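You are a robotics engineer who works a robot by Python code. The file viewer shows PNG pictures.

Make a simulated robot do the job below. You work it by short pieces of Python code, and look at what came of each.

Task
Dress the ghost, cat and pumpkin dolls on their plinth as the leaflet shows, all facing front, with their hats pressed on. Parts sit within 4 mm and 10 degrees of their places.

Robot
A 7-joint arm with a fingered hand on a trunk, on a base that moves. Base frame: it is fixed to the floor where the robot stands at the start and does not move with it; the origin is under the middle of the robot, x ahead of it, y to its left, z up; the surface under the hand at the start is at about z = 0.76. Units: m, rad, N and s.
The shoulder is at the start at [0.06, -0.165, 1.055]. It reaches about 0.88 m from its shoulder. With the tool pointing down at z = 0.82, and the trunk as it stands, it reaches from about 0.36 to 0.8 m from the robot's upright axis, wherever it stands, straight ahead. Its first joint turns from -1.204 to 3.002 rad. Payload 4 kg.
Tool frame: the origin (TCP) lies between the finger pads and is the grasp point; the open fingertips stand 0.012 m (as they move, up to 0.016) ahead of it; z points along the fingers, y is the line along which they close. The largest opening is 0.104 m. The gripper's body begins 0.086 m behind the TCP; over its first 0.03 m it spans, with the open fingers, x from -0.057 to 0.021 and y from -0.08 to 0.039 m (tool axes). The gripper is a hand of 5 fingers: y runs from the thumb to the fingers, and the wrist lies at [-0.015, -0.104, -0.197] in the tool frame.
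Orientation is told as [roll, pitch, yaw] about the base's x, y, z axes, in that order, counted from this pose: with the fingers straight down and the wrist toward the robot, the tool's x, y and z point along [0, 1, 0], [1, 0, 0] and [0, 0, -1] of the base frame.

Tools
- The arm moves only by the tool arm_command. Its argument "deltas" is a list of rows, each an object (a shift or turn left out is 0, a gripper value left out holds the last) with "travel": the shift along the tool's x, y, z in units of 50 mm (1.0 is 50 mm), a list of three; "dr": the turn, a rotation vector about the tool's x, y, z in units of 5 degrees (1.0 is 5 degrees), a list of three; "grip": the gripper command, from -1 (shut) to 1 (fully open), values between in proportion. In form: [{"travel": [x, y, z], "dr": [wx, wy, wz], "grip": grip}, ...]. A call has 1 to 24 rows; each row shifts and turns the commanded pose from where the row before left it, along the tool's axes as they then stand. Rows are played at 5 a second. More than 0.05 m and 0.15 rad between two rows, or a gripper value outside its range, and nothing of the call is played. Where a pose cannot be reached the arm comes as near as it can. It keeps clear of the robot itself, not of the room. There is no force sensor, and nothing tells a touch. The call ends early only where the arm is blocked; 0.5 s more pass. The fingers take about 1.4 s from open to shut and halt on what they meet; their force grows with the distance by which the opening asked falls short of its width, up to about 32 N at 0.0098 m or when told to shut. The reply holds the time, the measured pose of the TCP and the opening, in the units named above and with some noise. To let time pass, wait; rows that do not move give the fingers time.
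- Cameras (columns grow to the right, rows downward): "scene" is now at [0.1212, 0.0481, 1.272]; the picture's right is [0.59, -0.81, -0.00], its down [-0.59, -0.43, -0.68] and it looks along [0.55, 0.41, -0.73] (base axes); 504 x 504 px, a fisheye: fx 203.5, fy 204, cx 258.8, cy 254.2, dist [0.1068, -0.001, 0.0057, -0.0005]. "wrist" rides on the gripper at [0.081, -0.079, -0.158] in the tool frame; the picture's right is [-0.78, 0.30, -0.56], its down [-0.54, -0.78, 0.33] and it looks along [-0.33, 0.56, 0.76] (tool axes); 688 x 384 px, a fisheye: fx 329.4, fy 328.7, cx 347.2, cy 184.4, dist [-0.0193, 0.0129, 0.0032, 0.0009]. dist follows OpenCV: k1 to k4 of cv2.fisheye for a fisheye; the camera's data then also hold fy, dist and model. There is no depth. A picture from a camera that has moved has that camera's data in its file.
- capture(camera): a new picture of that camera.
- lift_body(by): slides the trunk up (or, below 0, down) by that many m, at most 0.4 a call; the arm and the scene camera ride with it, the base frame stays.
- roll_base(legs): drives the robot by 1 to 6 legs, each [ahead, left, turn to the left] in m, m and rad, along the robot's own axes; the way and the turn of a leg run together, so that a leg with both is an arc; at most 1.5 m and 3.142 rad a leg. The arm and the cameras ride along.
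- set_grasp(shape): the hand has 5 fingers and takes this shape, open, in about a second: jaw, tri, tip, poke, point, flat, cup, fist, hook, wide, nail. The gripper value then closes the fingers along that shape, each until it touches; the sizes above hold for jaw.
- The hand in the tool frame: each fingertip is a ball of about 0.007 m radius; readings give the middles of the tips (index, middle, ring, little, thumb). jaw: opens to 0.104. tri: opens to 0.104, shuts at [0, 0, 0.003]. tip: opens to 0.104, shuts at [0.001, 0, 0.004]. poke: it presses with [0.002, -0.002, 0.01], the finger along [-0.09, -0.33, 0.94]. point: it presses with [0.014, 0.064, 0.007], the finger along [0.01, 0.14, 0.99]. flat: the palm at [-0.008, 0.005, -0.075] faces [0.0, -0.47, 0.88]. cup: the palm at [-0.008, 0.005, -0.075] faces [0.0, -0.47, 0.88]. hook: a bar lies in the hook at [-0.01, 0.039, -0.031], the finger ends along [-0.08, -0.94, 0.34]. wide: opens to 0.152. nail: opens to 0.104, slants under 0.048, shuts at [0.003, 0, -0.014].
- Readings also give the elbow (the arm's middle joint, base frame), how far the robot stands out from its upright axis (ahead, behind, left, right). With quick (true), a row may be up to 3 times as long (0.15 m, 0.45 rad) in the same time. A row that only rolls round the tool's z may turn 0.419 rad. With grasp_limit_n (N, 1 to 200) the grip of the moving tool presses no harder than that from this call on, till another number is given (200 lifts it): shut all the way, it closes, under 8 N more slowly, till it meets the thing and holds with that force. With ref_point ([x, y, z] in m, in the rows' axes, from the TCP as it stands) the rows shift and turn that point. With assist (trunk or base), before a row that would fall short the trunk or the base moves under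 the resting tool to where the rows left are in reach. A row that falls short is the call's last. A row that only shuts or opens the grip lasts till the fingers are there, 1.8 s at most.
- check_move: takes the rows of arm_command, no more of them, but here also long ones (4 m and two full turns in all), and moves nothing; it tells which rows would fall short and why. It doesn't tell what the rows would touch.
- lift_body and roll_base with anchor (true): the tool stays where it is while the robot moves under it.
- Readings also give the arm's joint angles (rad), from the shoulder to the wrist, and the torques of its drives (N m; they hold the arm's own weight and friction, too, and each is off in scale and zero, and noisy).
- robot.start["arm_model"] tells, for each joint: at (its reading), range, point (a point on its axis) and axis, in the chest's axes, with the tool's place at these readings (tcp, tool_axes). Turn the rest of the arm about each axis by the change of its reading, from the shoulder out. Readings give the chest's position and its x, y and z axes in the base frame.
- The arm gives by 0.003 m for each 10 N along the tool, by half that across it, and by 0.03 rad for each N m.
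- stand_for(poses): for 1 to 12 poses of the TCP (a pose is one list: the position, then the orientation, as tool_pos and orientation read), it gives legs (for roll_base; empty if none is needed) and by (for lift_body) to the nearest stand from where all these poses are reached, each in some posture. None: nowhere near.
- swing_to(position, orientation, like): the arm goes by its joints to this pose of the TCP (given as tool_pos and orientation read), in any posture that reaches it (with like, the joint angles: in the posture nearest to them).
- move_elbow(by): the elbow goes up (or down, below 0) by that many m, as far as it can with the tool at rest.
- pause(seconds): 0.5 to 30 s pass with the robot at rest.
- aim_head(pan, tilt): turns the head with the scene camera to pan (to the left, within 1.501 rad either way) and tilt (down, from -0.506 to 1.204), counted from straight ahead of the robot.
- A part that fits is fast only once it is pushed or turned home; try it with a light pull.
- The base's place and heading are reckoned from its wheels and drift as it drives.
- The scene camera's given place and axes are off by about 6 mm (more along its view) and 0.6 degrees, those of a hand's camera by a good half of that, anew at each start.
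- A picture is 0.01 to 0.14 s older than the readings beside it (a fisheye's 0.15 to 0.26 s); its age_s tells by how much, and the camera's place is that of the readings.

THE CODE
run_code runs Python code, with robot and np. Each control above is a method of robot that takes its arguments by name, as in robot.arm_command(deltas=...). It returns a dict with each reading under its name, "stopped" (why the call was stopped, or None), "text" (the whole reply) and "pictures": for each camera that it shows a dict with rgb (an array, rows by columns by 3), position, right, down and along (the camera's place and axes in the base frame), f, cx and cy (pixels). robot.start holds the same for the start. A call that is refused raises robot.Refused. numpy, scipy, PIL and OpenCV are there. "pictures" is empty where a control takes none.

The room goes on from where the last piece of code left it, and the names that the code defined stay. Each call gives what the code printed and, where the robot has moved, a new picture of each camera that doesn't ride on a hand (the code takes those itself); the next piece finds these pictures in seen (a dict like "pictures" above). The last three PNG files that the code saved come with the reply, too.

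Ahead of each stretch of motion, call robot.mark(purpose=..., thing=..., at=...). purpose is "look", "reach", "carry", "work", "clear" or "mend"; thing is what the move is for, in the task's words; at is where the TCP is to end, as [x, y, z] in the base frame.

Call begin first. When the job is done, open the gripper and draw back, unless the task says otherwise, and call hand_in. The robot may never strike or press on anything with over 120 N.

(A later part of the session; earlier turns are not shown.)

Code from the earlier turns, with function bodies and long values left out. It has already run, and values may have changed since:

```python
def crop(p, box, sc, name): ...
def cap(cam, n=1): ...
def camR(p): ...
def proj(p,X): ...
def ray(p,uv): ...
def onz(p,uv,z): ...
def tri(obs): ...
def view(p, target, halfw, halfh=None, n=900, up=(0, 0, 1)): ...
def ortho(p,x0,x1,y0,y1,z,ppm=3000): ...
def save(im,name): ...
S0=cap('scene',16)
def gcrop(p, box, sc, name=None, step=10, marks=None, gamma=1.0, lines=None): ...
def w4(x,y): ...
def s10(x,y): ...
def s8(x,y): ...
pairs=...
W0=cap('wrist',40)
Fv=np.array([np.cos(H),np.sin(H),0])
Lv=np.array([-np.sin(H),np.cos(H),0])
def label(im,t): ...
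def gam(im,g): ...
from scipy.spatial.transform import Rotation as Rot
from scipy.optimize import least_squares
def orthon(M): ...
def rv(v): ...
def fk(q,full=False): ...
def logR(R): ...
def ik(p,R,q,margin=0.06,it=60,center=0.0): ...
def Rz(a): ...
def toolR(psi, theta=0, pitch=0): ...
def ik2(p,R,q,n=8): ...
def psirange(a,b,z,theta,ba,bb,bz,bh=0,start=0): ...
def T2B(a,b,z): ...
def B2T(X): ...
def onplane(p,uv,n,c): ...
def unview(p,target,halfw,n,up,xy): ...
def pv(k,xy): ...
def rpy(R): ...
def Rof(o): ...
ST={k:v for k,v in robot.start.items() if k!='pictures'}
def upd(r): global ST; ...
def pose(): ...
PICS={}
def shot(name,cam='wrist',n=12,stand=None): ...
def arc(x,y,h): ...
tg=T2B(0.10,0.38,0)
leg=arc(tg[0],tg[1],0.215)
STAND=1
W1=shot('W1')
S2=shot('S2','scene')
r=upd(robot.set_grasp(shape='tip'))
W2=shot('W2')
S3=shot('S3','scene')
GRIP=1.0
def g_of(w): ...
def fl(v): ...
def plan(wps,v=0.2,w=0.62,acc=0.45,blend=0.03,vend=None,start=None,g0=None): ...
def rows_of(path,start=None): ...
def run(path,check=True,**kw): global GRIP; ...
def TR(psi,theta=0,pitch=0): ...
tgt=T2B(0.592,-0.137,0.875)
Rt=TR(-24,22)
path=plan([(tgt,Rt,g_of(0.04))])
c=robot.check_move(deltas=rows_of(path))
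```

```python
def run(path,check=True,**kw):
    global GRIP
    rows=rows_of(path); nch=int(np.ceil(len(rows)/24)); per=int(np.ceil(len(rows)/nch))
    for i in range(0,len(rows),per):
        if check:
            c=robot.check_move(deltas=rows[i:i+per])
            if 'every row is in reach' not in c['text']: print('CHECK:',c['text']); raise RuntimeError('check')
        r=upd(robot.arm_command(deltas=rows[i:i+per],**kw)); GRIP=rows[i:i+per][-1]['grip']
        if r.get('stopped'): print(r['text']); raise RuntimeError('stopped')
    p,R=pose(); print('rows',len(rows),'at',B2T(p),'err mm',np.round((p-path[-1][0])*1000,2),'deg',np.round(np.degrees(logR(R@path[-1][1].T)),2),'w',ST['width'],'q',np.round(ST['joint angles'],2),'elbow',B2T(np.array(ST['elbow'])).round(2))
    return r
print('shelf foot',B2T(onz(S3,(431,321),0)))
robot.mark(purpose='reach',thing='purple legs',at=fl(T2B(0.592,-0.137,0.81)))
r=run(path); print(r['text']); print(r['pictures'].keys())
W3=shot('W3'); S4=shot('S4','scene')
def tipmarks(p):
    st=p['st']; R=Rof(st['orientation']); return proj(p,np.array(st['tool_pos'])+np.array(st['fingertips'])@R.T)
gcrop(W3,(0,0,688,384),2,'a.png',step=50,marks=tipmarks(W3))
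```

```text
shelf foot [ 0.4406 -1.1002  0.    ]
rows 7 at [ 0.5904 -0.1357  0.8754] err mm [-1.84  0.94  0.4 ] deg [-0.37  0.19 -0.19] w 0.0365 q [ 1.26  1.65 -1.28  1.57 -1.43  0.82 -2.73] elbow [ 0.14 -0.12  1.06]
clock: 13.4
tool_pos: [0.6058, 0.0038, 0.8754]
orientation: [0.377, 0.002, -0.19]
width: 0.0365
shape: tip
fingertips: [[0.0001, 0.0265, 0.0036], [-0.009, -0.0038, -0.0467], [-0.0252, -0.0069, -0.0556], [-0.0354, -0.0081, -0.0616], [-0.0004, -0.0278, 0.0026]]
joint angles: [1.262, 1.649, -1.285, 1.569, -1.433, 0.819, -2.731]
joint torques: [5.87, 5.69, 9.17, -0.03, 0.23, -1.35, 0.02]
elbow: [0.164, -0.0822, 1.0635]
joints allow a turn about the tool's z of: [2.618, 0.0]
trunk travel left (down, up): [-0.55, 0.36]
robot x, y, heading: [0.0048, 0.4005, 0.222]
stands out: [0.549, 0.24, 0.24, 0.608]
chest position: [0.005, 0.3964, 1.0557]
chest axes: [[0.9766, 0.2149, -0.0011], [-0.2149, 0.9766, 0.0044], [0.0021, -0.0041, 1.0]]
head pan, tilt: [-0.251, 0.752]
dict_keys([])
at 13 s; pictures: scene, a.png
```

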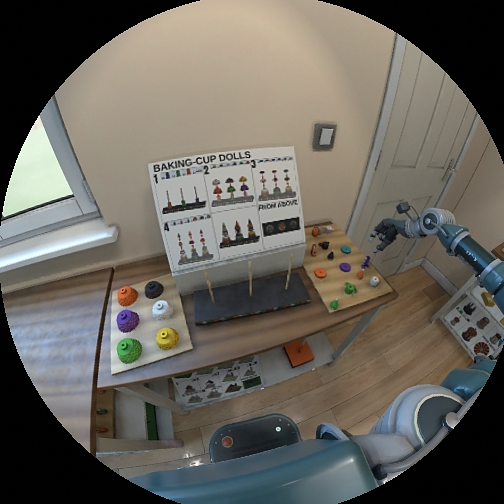

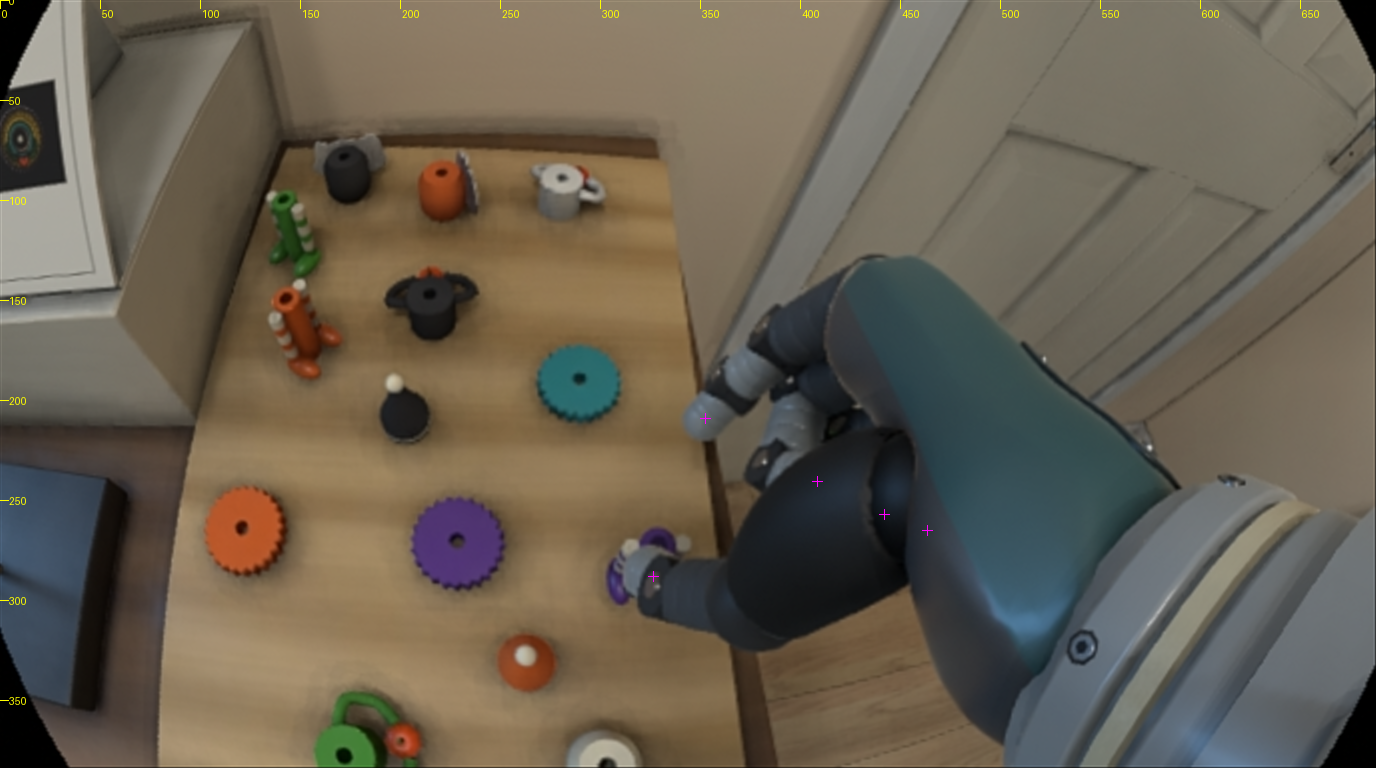

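```python
W3=shot('W3',n=30)
gcrop(W3,(120,55,330,230),6.5,'a.png',gamma=0.8)
gcrop(W3,(90,190,400,384),4.5,'b.png',gamma=0.8,marks=tipmarks(W3))
for nm in PICS:
    p=PICS[nm]
    if p['cam']=='wrist':
        st=p['st']; R=Rof(st['orientation']); print(nm,R.T@(p['position']-st['tool_pos']),Rot.from_matrix(R.T@camR(p)).as_rotvec())
```

```text
W0 [ 0.0811 -0.077  -0.157 ] [-0.6747  0.6713  2.5056]
W1 [ 0.0804 -0.0789 -0.1567] [-0.6771  0.6714  2.5047]
W2 [ 0.0805 -0.0788 -0.1566] [-0.677   0.6715  2.5052]
W3 [ 0.0804 -0.078  -0.1579] [-0.6714  0.6748  2.5079]
at 13 s; pictures: a.png, b.png
```

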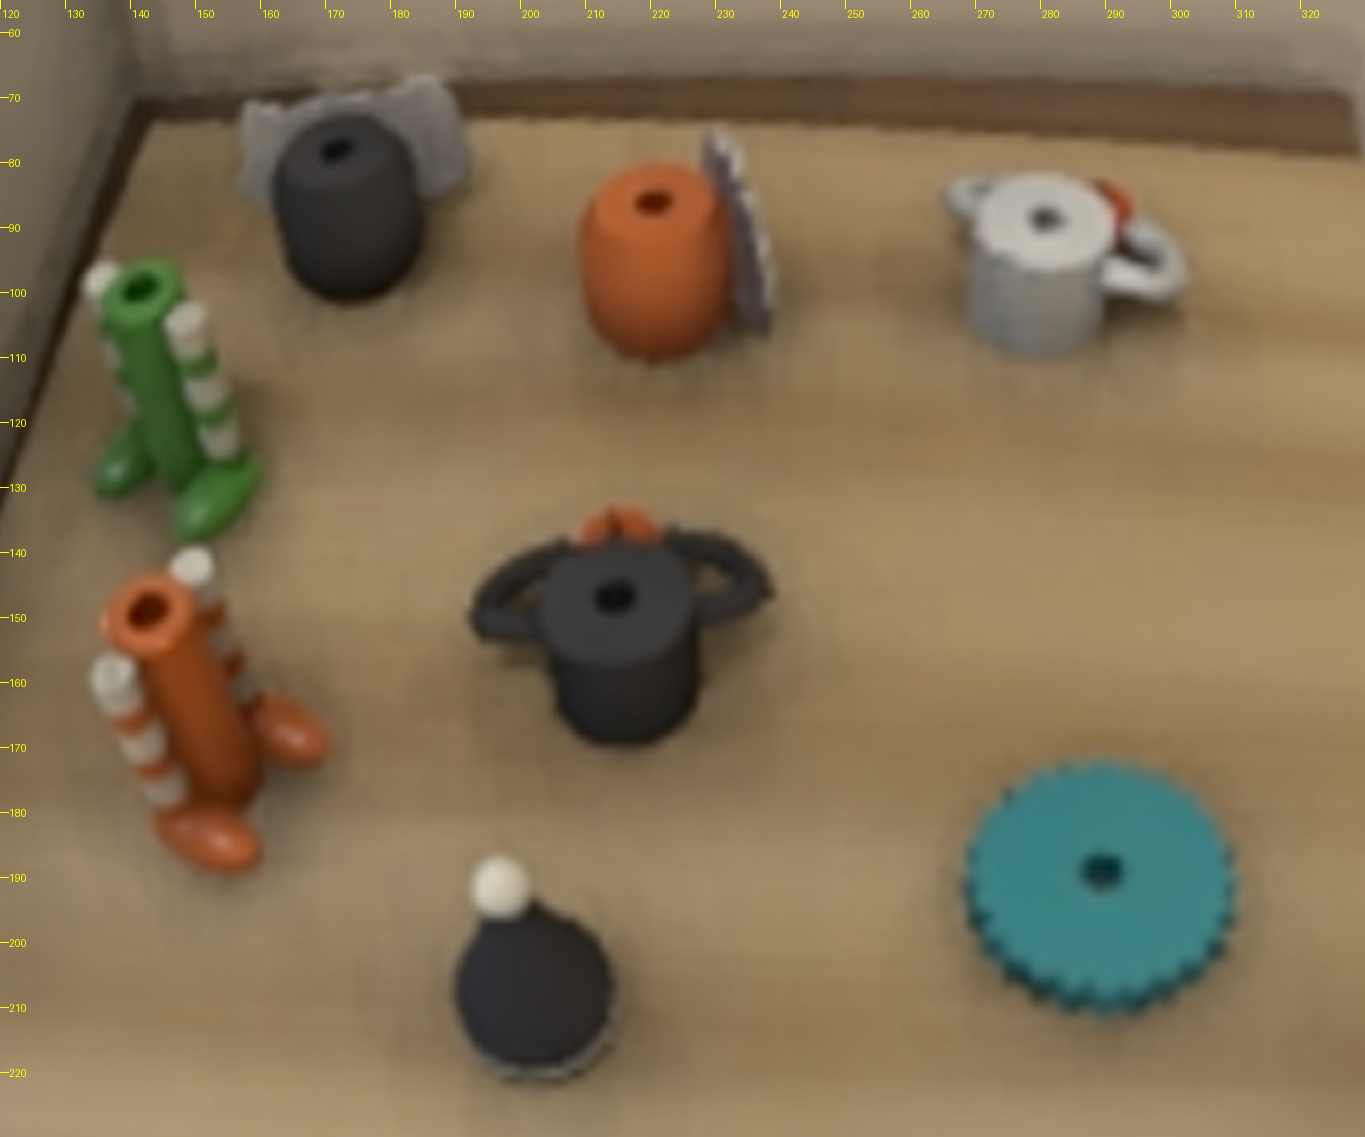

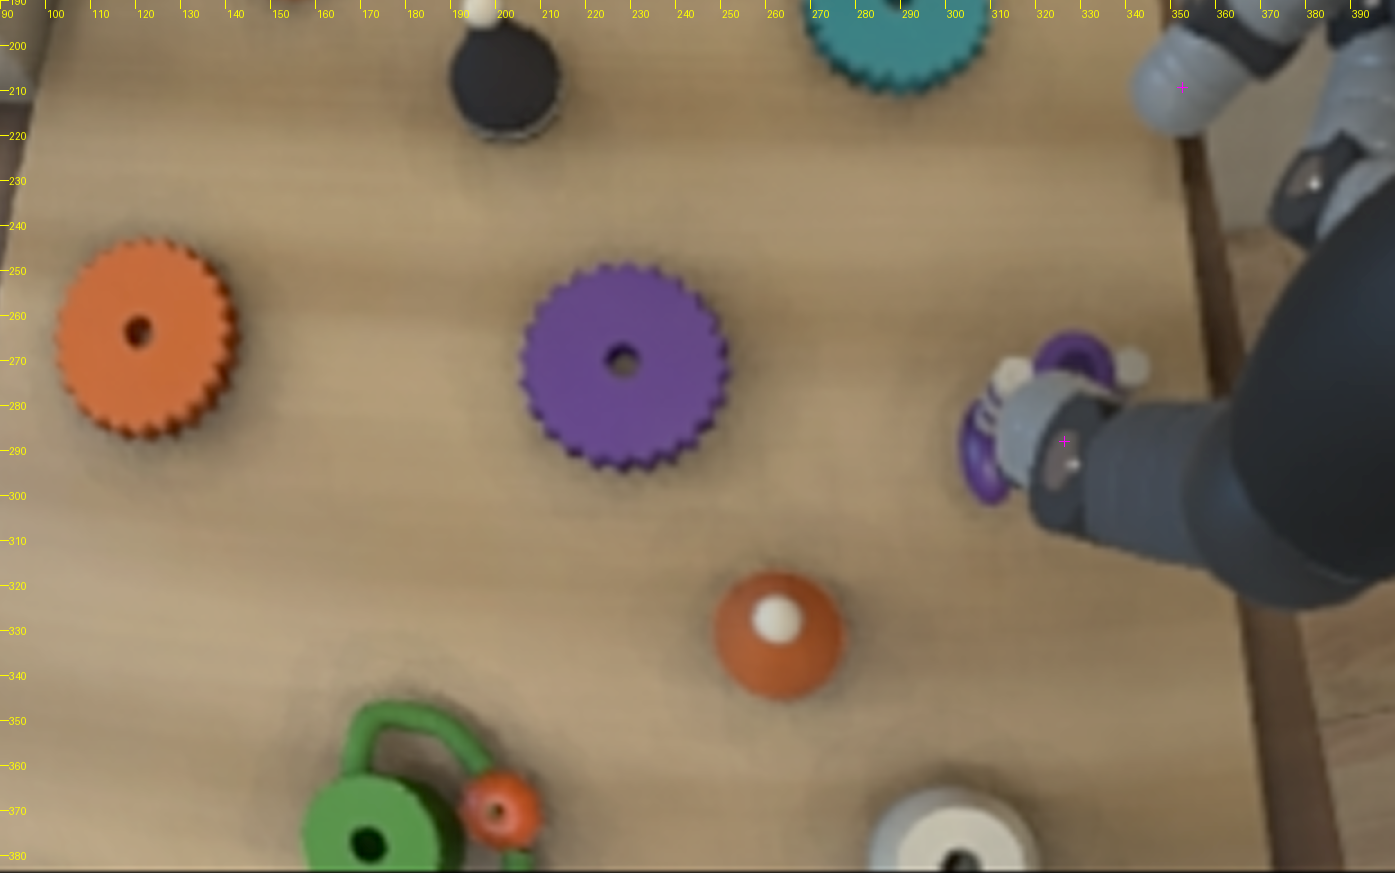

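```python
from scipy.ndimage import map_coordinates, spline_filter
def samp(p,uv):
    if 'lin' not in p: p['lin']=[spline_filter(p['rgb'][...,c].astype(float),3) for c in range(3)]
    return np.stack([map_coordinates(p['lin'][c],[uv[...,1],uv[...,0]],order=3,prefilter=False,mode='nearest') for c in range(3)],-1)
def circfit(p,X,r,sphere=False,band=None,angs=None,fixr=False,it=4,n=48):
    """fit a circle (horizontal, or facing the camera) near X; returns centre(3D in that plane), radius, rms, edge uv"""
    X=np.array(X,float)
    if sphere:
        a=X-p['position']; a/=np.linalg.norm(a); e1=np.cross(a,Fv); e1/=np.linalg.norm(e1); e2=np.cross(a,e1)
    else: e1,e2=Fv,Lv
    th=np.linspace(0,2*np.pi,n,endpoint=False) if angs is None else np.radians(angs)
    dirs=np.cos(th)[:,None]*e1+np.sin(th)[:,None]*e2; band=band or 0.6*r
    for i in range(it):
        t=np.linspace(-band,band,41); I=samp(p,proj(p,X+(r+t)[None,:,None]*dirs[:,None,:]))
        g=np.linalg.norm(np.gradient(I,axis=1),axis=2)*np.exp(-0.5*(t/(band*1.2))**2)
        j=np.clip(g.argmax(1),1,39); ar=np.arange(len(th)); g0,g1,g2=g[ar,j-1],g[ar,j],g[ar,j+1]
        off=np.clip(0.5*(g0-g2)/(g0-2*g1+g2-1e-9),-1,1); d=t[j]+off*(t[1]-t[0])
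        w=np.minimum(g1/np.median(g1),1.0)*((j>1)&(j<39))+1e-6
        A=np.c_[np.cos(th),np.sin(th),np.ones(len(th))*(0 if fixr else 1)]; ww=w.copy()
        for _ in range(6):
            x=np.linalg.lstsq(A*ww[:,None],d*ww,rcond=None)[0]; e=d-A@x; s=max(1.5*np.median(np.abs(e)),5e-5); ww=w/(1+(e/(2*s))**2)
        E=X+(r+d)[:,None]*dirs
        X=X+x[0]*e1+x[1]*e2; r=r+x[2]
    return X,r,s,proj(p,E)
OBS={}
def addc(pn,k,uv,z,r,sphere=False,**kw):
    p=PICS[pn]; X,rr,s,E=circfit(p,onz(p,uv,z),r,sphere,**kw); OBS[(pn,k)]=proj(p,X); return rr,s,E
def a65(x,y): return (120+x/6.5,55+y/6.5)
def a45(x,y): return (90+x/4.5,190+y/4.5)
w3={'head_k':a65(337,150),'head_o':a65(653,202),'tor_w':a65(1046,218),'leg_g':a65(140,289),'leg_o':a65(148,609),'tor_k':a65(614,596),'hat_k':a65(500,886),'col_t':a65(1102,872),
    'col_o':a45(138,332),'col_p':a45(622,360),'hat_o':a45(777,619),'tor_g':a45(368,845)}
w0={k:v[1] for k,v in pairs.items() if k[:3] in('col','hat','tor','hea','leg')}; w0['tor_w']=w4(866,326)
ZI={'col':0.775,'hat':0.806,'tor':0.791,'hea':0.796,'leg':0.812}
def tile(p,uv,E,rad=9,sc=12,t=''):
    im=gcrop(p,(uv[0]-rad,uv[1]-rad,int(uv[0]-rad)+2*rad,int(uv[1]-rad)+2*rad),sc,step=0,marks=[uv],lines=[(E,(0,255,255))] if E is not None else None,gamma=0.8); return label(im,t)
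def sheet(tiles,name,nc=7):
    while len(tiles)%nc: tiles.append(np.zeros_like(tiles[0]))
    save(np.vstack([np.hstack(tiles[i:i+nc]) for i in range(0,len(tiles),nc)]),name)
tiles=[]
for pn,D in [('W0',w0),('W2',{k:np.array(v)+[3.6,2.2] for k,v in w0.items()}),('W3',w3)]:
    for k,uv in D.items():
        sp=k[:3]=='hat'; rr,s,E=addc(pn,k,uv,ZI[k[:3]],0.004 if sp else 0.0033,sp)
        tiles.append(tile(PICS[pn],OBS[(pn,k)],E,rad=8,sc=11,t='%s %s %.2f %.2f'%(pn,k,rr*1e3,s*1e3)))
sheet(tiles,'a.png',8)
```

```text
at 13 s; pictures: a.png
```

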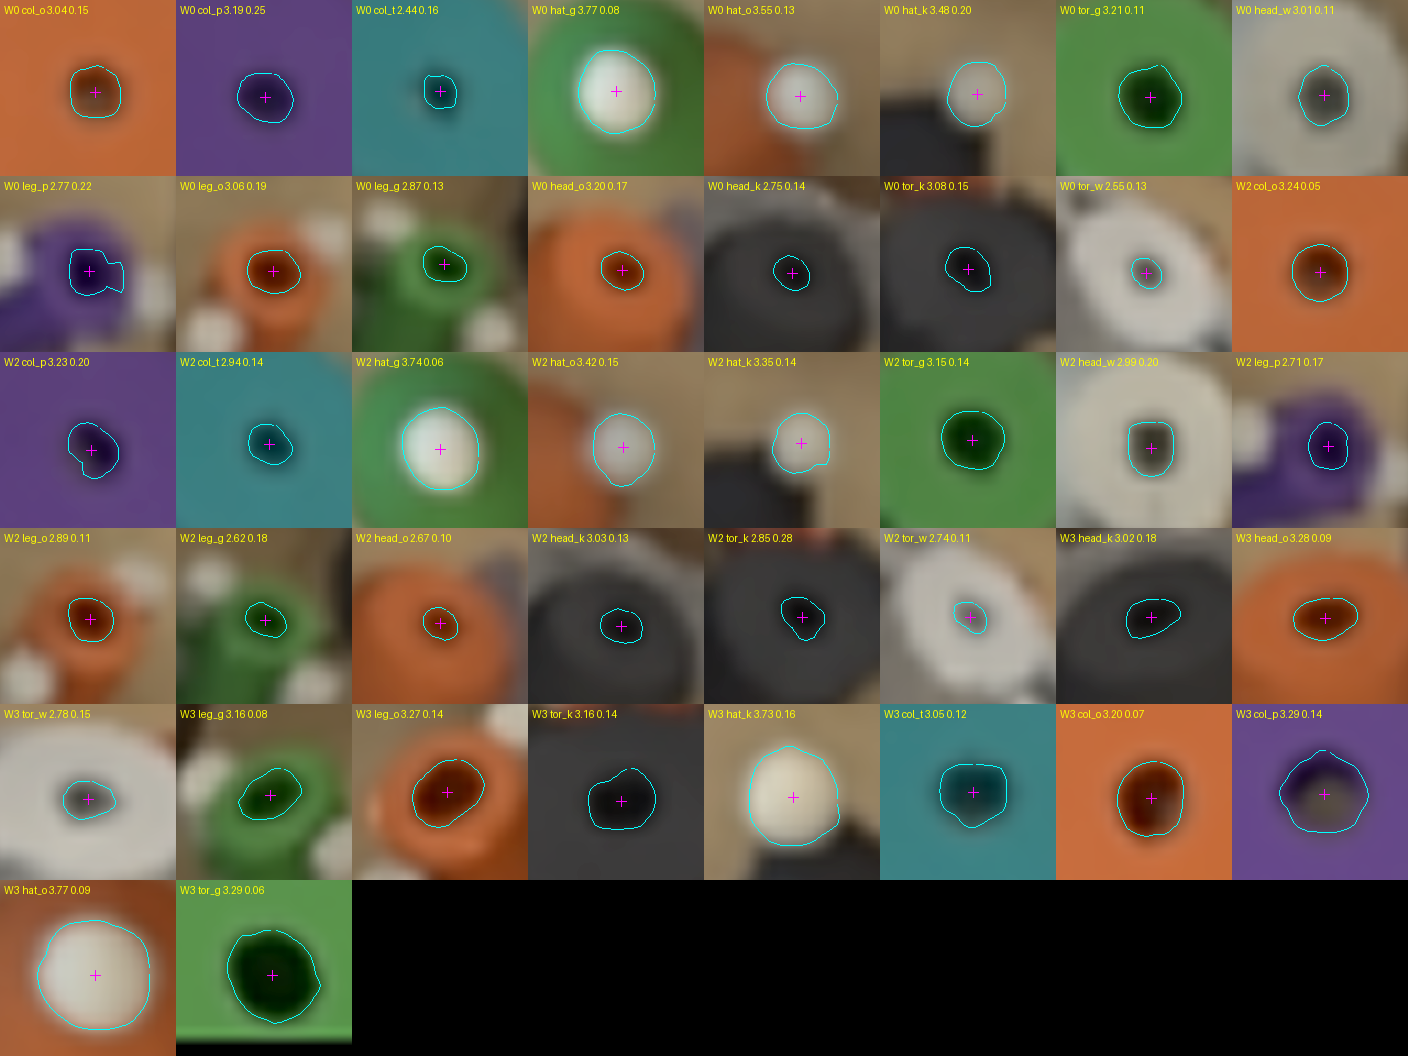

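```python
def sphere_outline(p,X,r,n=40):
    a=X-p['position']; a/=np.linalg.norm(a); e1=np.cross(a,Fv); e1/=np.linalg.norm(e1); e2=np.cross(a,e1); th=np.linspace(0,2*np.pi,n)
    return proj(p,X+r*(np.cos(th)[:,None]*e1+np.sin(th)[:,None]*e2))
Cs=[(Rof(p['st']['orientation']).T@(p['position']-p['st']['tool_pos']),Rof(p['st']['orientation']).T@camR(p)) for p in (W0,W2,W3)]
C0p=np.mean([c[0] for c in Cs],0); C0R=orthon(np.mean([c[1] for c in Cs],0)); print(C0p)
def toolcam(p,Cp=None,CR=None):
    q=dict(p); CR=C0R if CR is None else CR; q['position']=C0p if Cp is None else Cp; q['right'],q['down'],q['along']=CR.T; return q
tiles=[]
for pn in ['W0','W2','W3']:
    p=toolcam(PICS[pn]); ft=np.array(p['st']['fingertips'])
    for i in (0,4):
        uv=proj(p,ft[i]); tiles.append(tile(p,uv,sphere_outline(p,ft[i],0.007),rad=28,sc=8,t=pn))
sheet([tiles[i] for i in (0,2,4,1,3,5)],'a.png',3)
gcrop(S2,(280,215,400,320),11,'b.png',gamma=0.8)
gcrop(S2,(100,255,320,380),6.5,'c.png',gamma=0.8)
```

```text
[ 0.0807 -0.0779 -0.1572]
at 13 s; pictures: a.png, b.png, c.png
```

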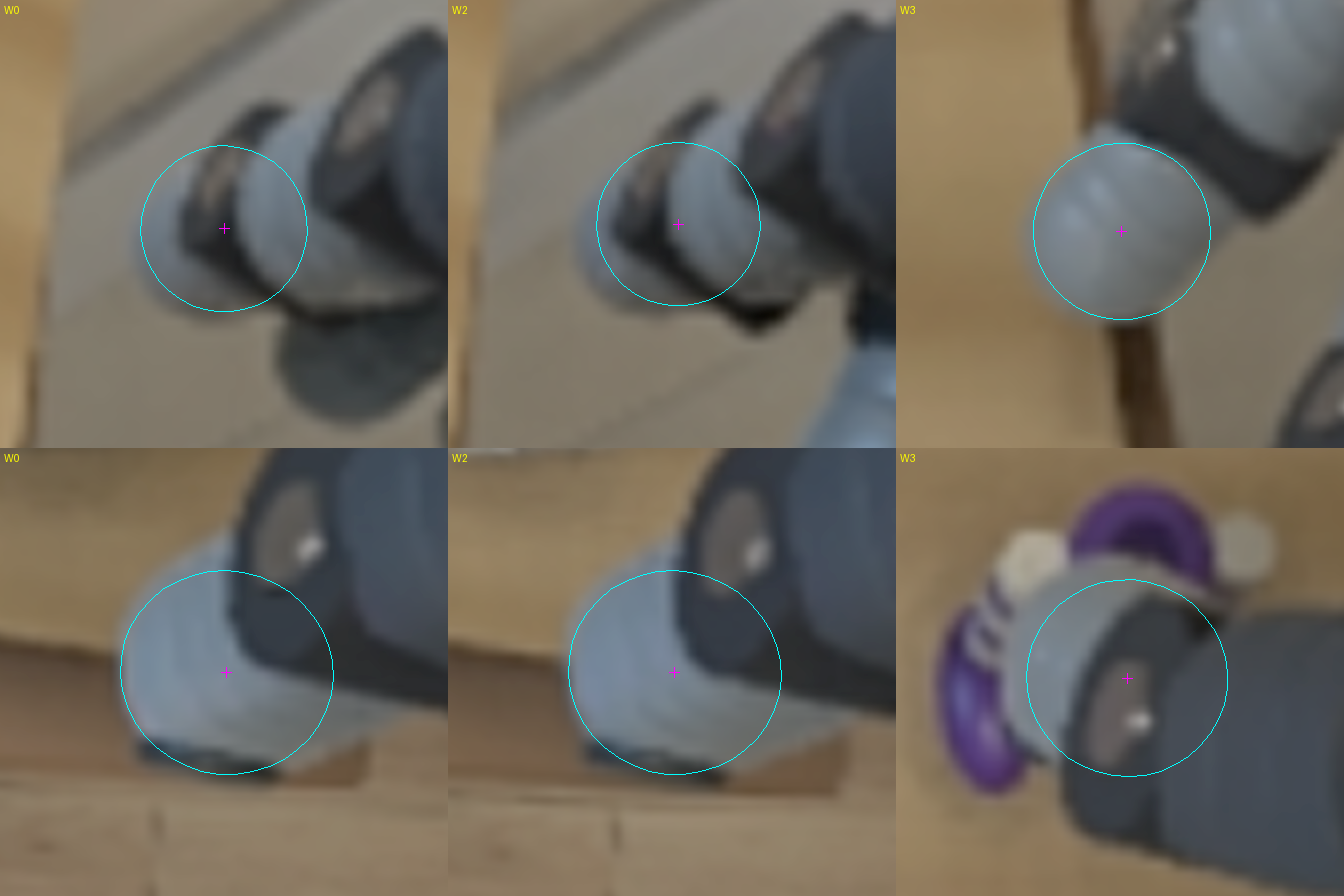

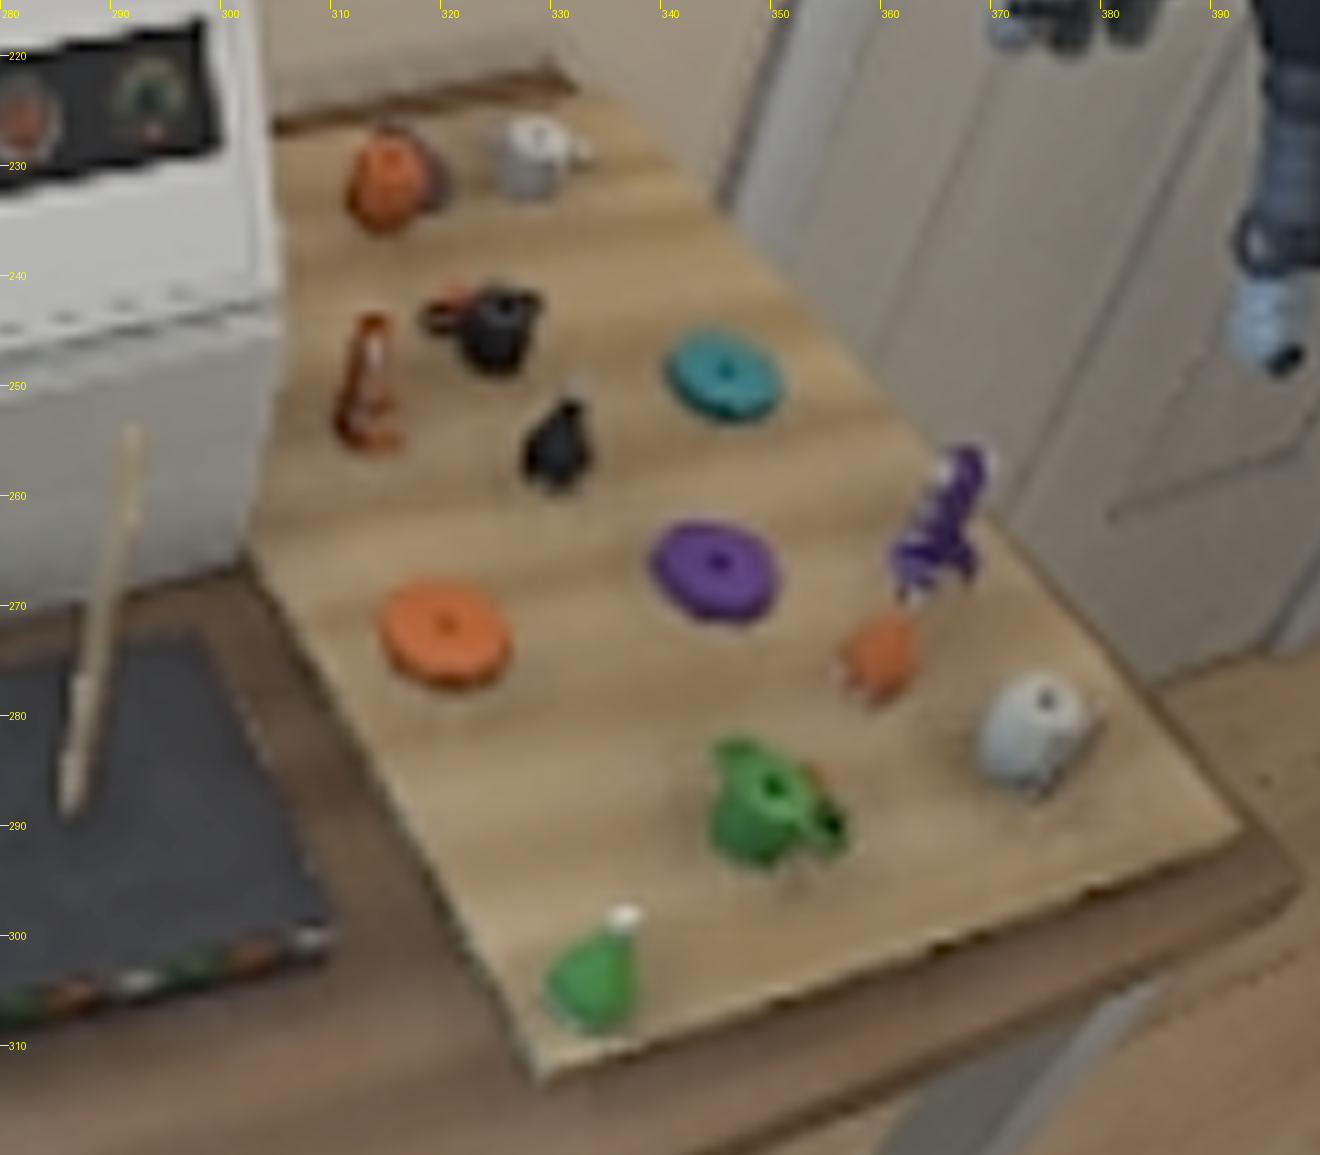

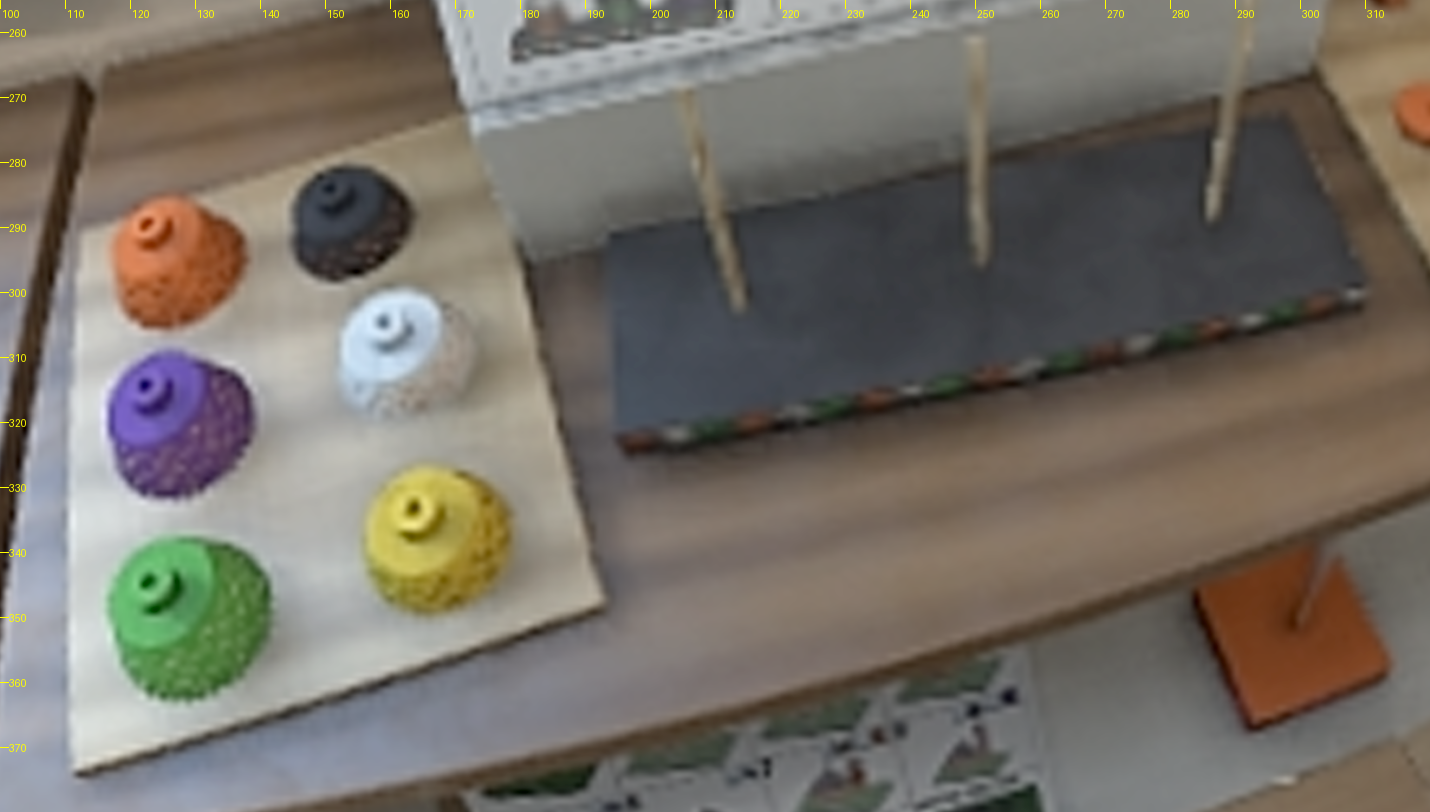

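```python
def s11(x,y): return (280+x/11,215+y/11)
def s65(x,y): return (100+x/6.5,255+y/6.5)
SIG={}
def addm(pn,k,uv,sig=0.5): OBS[(pn,k)]=np.array(uv,float); SIG[(pn,k)]=sig
for k,v in pairs.items():
    if k[:3] in ('col','hat','tor','hea','leg'): addm('S0',k,v[0],0.35 if k[:3] in('col','hat') or k in('tor_g','head_w') else 0.6)
for k,xy in {'col_o':(447,625),'col_p':(719,562),'col_t':(726,371),'hat_g':(624,915),'tor_g':(772,786),'head_w':(1046,699),'tor_w':(540,134)}.items(): addm('S2',k,s11(*xy),0.35)
for k,xy in {'leg_p':(967,460),'leg_o':(374,322),'head_o':(392,143),'hat_o':(912,594),'hat_k':(578,386),'tor_k':(502,303)}.items(): addm('S2',k,s11(*xy),0.7)
for k,xy in {'cup_o':(146,226),'cup_k':(331,187),'cup_p':(147,386),'cup_w':(384,323),'cup_g':(149,583),'cup_y':(413,508)}.items(): addm('S2',k,s65(*xy),0.35)
for k,a in [('cup_o',s8(392,128)),('cup_k',s8(527,163)),('cup_p',s8(298,226)),('cup_w',s8(474,261)),('cup_g',s8(188,345)),('cup_y',s8(375,388))]: addm('S0',k,a,0.7)
for k,a,b in [('tipL',s8(674,126),s65(686,93)),('tipM',s8(910,180),s65(976,41)),('tipR',s8(1176,262),s11(133,432)),('baseL',s8(718,378),s65(741,307)),('baseM',s8(929,455),s65(981,262)),('baseR',s8(1161,533),s11(70,806))]:
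    addm('S0',k,a,0.6); addm('S2',k,b,0.6)
addm('W0','tipR',(40,102),0.6); addm('W0','baseR',(67.4,170.5),0.7)
addm('W3','leg_p',a45(1075,372),0.6); addm('W3','head_w',a45(962,868),0.7)
addm('W0','trayFL',w4(62,1087),0.6); addm('S0','trayFL',s10(78,845),0.7); addm('S2','trayFL',s11(540,1078),0.7)
addm('W0','trayBL',w4(470,83),0.7); addm('W3','trayBL',a65(152,122),0.7)
addm('S0','trayFR',s10(930,1115),0.6); addm('S2','trayFR',s11(1243,826),0.6)
FT=[('W3',0,(-1.0,0.6)),('W2',0,(-2.2,1.2)),('W0',0,(-0.9,0.9)),('W2',4,(-0.6,0.2)),('W3',4,(-1.5,-1.5))]
FTO=[]
for pn,i,d in FT:
    p=toolcam(PICS[pn]); ft=np.array(p['st']['fingertips'][i]); FTO.append((pn,ft,proj(p,ft)+d,1.2))
CAL={'wrist':np.zeros(6),'scene':np.zeros(6)}; DRIFT={}; PD={}; LM={}; REF=1
def corr(p,cal=None,drift=None,pd=None,name=None):
    """picture with the corrected camera pose, in the frame of stand REF"""
    cal=CAL[p['cam']] if cal is None else cal
    R=camR(p); t=p['position']+R@cal[:3]; R=R@rv(cal[3:])
    if pd is None and name is not None: pd=PD.get(name)
    if pd is not None:
        t=t+pd[:3]; R=rv(pd[3:])@R
    dr=DRIFT.get(p['stand']) if drift is None else drift
    if dr is not None:
        Z=Rz(dr[2]); c=np.array([0.5,0.3,0]); t=Z@(t-c)+c+[dr[0],dr[1],0]; R=Z@R
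    q=dict(p); q['position']=t; q['right'],q['down'],q['along']=R.T; return q
def C(name): 
    if 'lin' not in PICS[name]: samp(PICS[name],np.zeros((1,2)))
    return corr(PICS[name],name=name)
def calcam(p,cal=None):
    cal=CAL['wrist'] if cal is None else cal
    return toolcam(p,C0p+C0R@cal[:3],C0R@rv(cal[3:]))
GROUPS=[['col_o','col_p','col_t'],['hat_g','hat_o','hat_k'],['tor_g','tor_k','tor_w'],['head_w','head_k','head_o'],['leg_o','leg_g','leg_p'],['cup_o','cup_p','cup_g'],['cup_k','cup_w','cup_y'],['tipL','tipM','tipR'],['baseL','baseM','baseR'],['trayFL','trayBL','trayFR']]
def BA(st=0.0003,sr=0.0008,verbose=True):
    from collections import Counter
    cnt=Counter(k for _,k in OBS); names=sorted(k for k in cnt if cnt[k]>=2); pn=sorted({a for a,k in OBS if k in names})
    stands=sorted({PICS[a]['stand'] for a in pn}-{REF})
    for k in names:
        if k not in LM: LM[k]=tri([(C(a),uv) for (a,kk),uv in OBS.items() if kk==k])[0]
    x0=np.concatenate([CAL['wrist'],CAL['scene']]+[DRIFT.get(s,np.zeros(3)) for s in stands]+[PD.get(a,np.zeros(6)) for a in pn]+[LM[k] for k in names])
    o1=12+3*len(stands); o2=o1+6*len(pn); ki={k:i for i,k in enumerate(names)}
    per={a:[k for (b,k) in OBS if b==a and k in ki] for a in pn}
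    UV={a:np.array([OBS[(a,k)] for k in per[a]]) for a in pn}; SG={a:np.array([SIG.get((a,k),0.3) for k in per[a]]) for a in pn}; IX={a:[ki[k] for k in per[a]] for a in pn}
    def f(x,det=False):
        L=x[o2:].reshape(-1,3); cal={'wrist':x[:6],'scene':x[6:12]}; res=[]; D={}
        for i,a in enumerate(pn):
            p=PICS[a]; dr=np.zeros(3) if p['stand']==REF else x[12+3*stands.index(p['stand']):][:3]; pd=x[o1+6*i:][:6]
            e=proj(corr(p,cal[p['cam']],dr,pd),L[IX[a]])-UV[a]; D[a]=e; e=e/SG[a][:,None]
            res+=[(e/(1+(e/2.5)**2)**0.25).ravel(),pd[:3]/st,pd[3:]/sr]
        res+=[x[:3]/0.0025,x[3:6]/0.005,x[6:9]/0.005,x[9:12]/0.008]
        for j in range(len(stands)): res.append(x[12+3*j:][:3]/[0.02,0.02,0.03])
        for a,ft,uv,sg in FTO: res.append((proj(calcam(PICS[a],x[:6]),ft)-uv)/sg)
        for g in GROUPS:
            z=np.array([L[ki[k],2] for k in g if k in ki])
            if len(z)>1: res.append((z-z.mean())/0.0002)
        for s in 'LMR':
            if 'tip'+s in ki and 'base'+s in ki: res.append((L[ki['tip'+s],:2]-L[ki['base'+s],:2])/0.0002)
        if all('tip'+s in ki for s in 'LMR'): res.append((L[ki['tipL'],:2]+L[ki['tipR'],:2]-2*L[ki['tipM'],:2])/0.0002)
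        return D if det else np.concatenate(res)
    sol=least_squares(f,x0,x_scale=0.001,method='trf',max_nfev=25); x=sol.x
    CAL['wrist']=x[:6]; CAL['scene']=x[6:12]
    for j,s in enumerate(stands): DRIFT[s]=x[12+3*j:][:3]
    for i,a in enumerate(pn): PD[a]=x[o1+6*i:][:6]
    for k in names: LM[k]=x[o2+3*ki[k]:][:3]
    sd=np.sqrt(np.diag(np.linalg.inv(sol.jac.T@sol.jac))); BA.sd={k:sd[o2+3*ki[k]:][:3] for k in names}
    if verbose:
        print('cost',round(2*sol.cost,1),'dof',len(sol.fun)-len(x)); print('wrist',np.round(x[:6]*1e3,1),'+-',np.round(sd[:6]*1e3,1)); print('scene',np.round(x[6:12]*1e3,1),'drift',{s:np.round(v*1e3,1) for s,v in DRIFT.items()})
        D=f(x,True)
        for a in pn: print(a,len(per[a]),'rms %.2f'%np.sqrt((D[a]**2).mean()),np.round(PD[a]*1e3,1),[(k,np.round(e,1).tolist()) for k,e,s in zip(per[a],D[a],SG[a]) if np.abs(e).max()>3*s])
def showLM(keys=None):
    for k in keys or sorted(LM): print(k,B2T(LM[k]),np.round(BA.sd[k]*1e3,1) if k in BA.sd else '')
BA(); showLM()
```

```text
cost 52.6 dof 166
wrist [-0.2  0.1 -0.9  2.2  5.3 -0.2] +- [0.6 0.7 1.1 2.6 2.2 3.2]
scene [-1.3 -1.5  1.9 -4.2  9.4 -6.3] drift {0: array([-0.8, -0.3, -3.2])}
S0 28 rms 0.32 [ 0.   0.1  0.   0.2 -0.1  0.3] []
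S2 27 rms 0.25 [-0.1 -0.  -0.  -0.1  0.2 -0.3] []
W0 19 rms 0.19 [-0.  -0.1 -0.1 -0.2  0.2 -0.1] []
W2 15 rms 0.14 [ 0.   0.1  0.1  0.3 -0.4 -0.4] []
W3 15 rms 0.23 [ 0.  -0.  -0.  -0.2 -0.   0.4] []
baseL [0.5736 0.396  0.7854] [2.1 1.9 2.2]
baseM [0.5705 0.2872 0.7854] [1.5 1.4 2.2]
baseR [0.5674 0.1783 0.7854] [1.1 1.1 2.2]
col_o [0.6036 0.0405 0.7789] [0.9 0.7 1.3]
col_p [ 0.6028 -0.06    0.7789] [0.8 0.6 1.3]
col_t [ 0.6831 -0.1159  0.7789] [1.  0.6 1.3]
cup_g [0.48   0.6477 0.805 ] [3.1 4.5 5.2]
cup_k [0.6748 0.5853 0.8005] [3.9 3.7 4.4]
cup_o [0.6675 0.6791 0.805 ] [4.4 5.1 5.3]
cup_p [0.5745 0.6621 0.805 ] [3.7 4.8 5.2]
cup_w [0.5897 0.5533 0.8005] [3.4 3.3 4.4]
cup_y [0.497  0.5378 0.8005] [2.9 3.1 4.4]
hat_g [0.4758 0.0605 0.8081] [0.8 0.8 1.3]
hat_k [ 0.6619 -0.0329  0.808 ] [0.9 0.6 1.3]
hat_o [ 0.5507 -0.0876  0.808 ] [0.7 0.6 1.3]
head_k [0.8134 0.0241 0.7995] [1.5 0.9 1.3]
head_o [ 0.8002 -0.0369  0.7996] [1.4 0.8 1.4]
head_w [ 0.5076 -0.1147  0.7995] [0.7 0.8 1.3]
leg_g [0.7631 0.0432 0.8156] [1.3 0.8 1.3]
leg_o [0.6999 0.0241 0.8156] [1.  0.7 1.3]
leg_p [ 0.5905 -0.1392  0.8156] [0.8 0.7 1.3]
tipL [0.5736 0.396  0.9253] [2.1 1.9 1.6]
tipM [0.5705 0.2871 0.9253] [1.5 1.4 1.6]
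tipR [0.5674 0.1783 0.9253] [1.1 1.1 1.6]
tor_g [ 0.5107 -0.0152  0.7938] [0.7 0.7 1.3]
tor_k [ 0.7194 -0.0409  0.7938] [1.1 0.6 1.3]
tor_w [ 0.8058 -0.1056  0.7938] [1.5 0.8 1.3]
trayBL [0.8588 0.081  0.768 ] [2.8 1.9 2.4]
trayFL [0.4609 0.0807 0.7679] [1.1 1.1 2.4]
trayFR [ 0.4621 -0.1787  0.768 ] [2.3 2.  2.4]
at 13 s; pictures: none, as the robot has not moved
```

```python
GP=np.array([0,-0.0005,0.003])
def toolc(p,name=None):
    """true tool pose (map frame) from a hand picture"""
    q=corr(p,name=name); R=camR(q)@(C0R@rv(CAL['wrist'][3:])).T
    return q['position']-R@(C0p+C0R@CAL['wrist'][:3]),R
def now():
    p=cap('wrist',1); p['cam']='wrist'; p['stand']=STAND; return toolc(p)
def go(wps,kw={},**pk):
    """waypoints (grip point, R, grip) in the map frame; planned from the tool pose that the camera data give"""
    global GRIP
    st=now(); path=plan([(np.array(g)-R@GP,R,gr) for g,R,gr in wps],start=st,**pk)
    rows=rows_of(path,start=st); nch=int(np.ceil(len(rows)/24)); per=int(np.ceil(len(rows)/nch))
    for i in range(0,len(rows),per):
        c=robot.check_move(deltas=rows[i:i+per])
        if 'every row is in reach' not in c['text']: print('CHECK:',c['text']); raise RuntimeError('check')
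        r=upd(robot.arm_command(deltas=rows[i:i+per],**kw)); GRIP=rows[i:i+per][-1]['grip']
        if r.get('stopped'): print(r['text']); raise RuntimeError('stopped')
    p,R=now(); print('rows',len(rows),'G at',B2T(p+R@GP),'err mm',np.round(B2T(p+R@GP-wps[-1][0])*1000,2),'deg',np.round(np.degrees(B2T(logR(R@wps[-1][1].T))),2),'w',ST['width'],'q',np.round(ST['joint angles'],2),'elbow',B2T(np.array(ST['elbow'])).round(2))
    return r
def circ(X,r,n=40):
    th=np.linspace(0,2*np.pi,n); return X+r*(np.cos(th)[:,None]*Fv+np.sin(th)[:,None]*Lv)
UP=np.array([0,0,1.])
Rg=TR(-24,22); Gg=LM['leg_p']-0.007*UP
go([(Gg+0.02*UP,Rg,g_of(0.032)),(Gg,Rg,g_of(0.032))],v=0.1,vend=0.15,blend=0.01)
W4=shot('W4',n=20); c=C('W4'); p,R=toolc(W4); ft=np.array(ST['fingertips'])@R.T+p; print(ST['fingertips'])
gcrop(c,(270,170,420,320),7,'a.png',gamma=0.8,lines=[(proj(c,circ(LM['leg_p'],0.0033)),(0,255,255)),(proj(c,circ(LM['leg_p'],0.007)),(0,255,255)),(sphere_outline(c,ft[0],0.007),(255,255,0)),(sphere_outline(c,ft[4],0.007),(255,255,0))])
gcrop(c,(0,0,688,384),2,'b.png',step=50,marks=[proj(c,X) for X in LM.values()])
```

```text
rows 6 G at [ 0.5904 -0.1397  0.8089] err mm [-0.12 -0.55  0.35] deg [0.07 0.06 0.24] w 0.0309 q [ 1.16  1.62 -1.38  1.52 -1.35  0.63 -2.83] elbow [ 0.15 -0.12  1.06]
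[[0.0004, 0.0228, 0.0037], [-0.009, -0.0038, -0.0467], [-0.0252, -0.0069, -0.0556], [-0.0354, -0.0081, -0.0616], [0.0, -0.0242, 0.0034]]
at 15 s; pictures: scene, a.png, b.png
```

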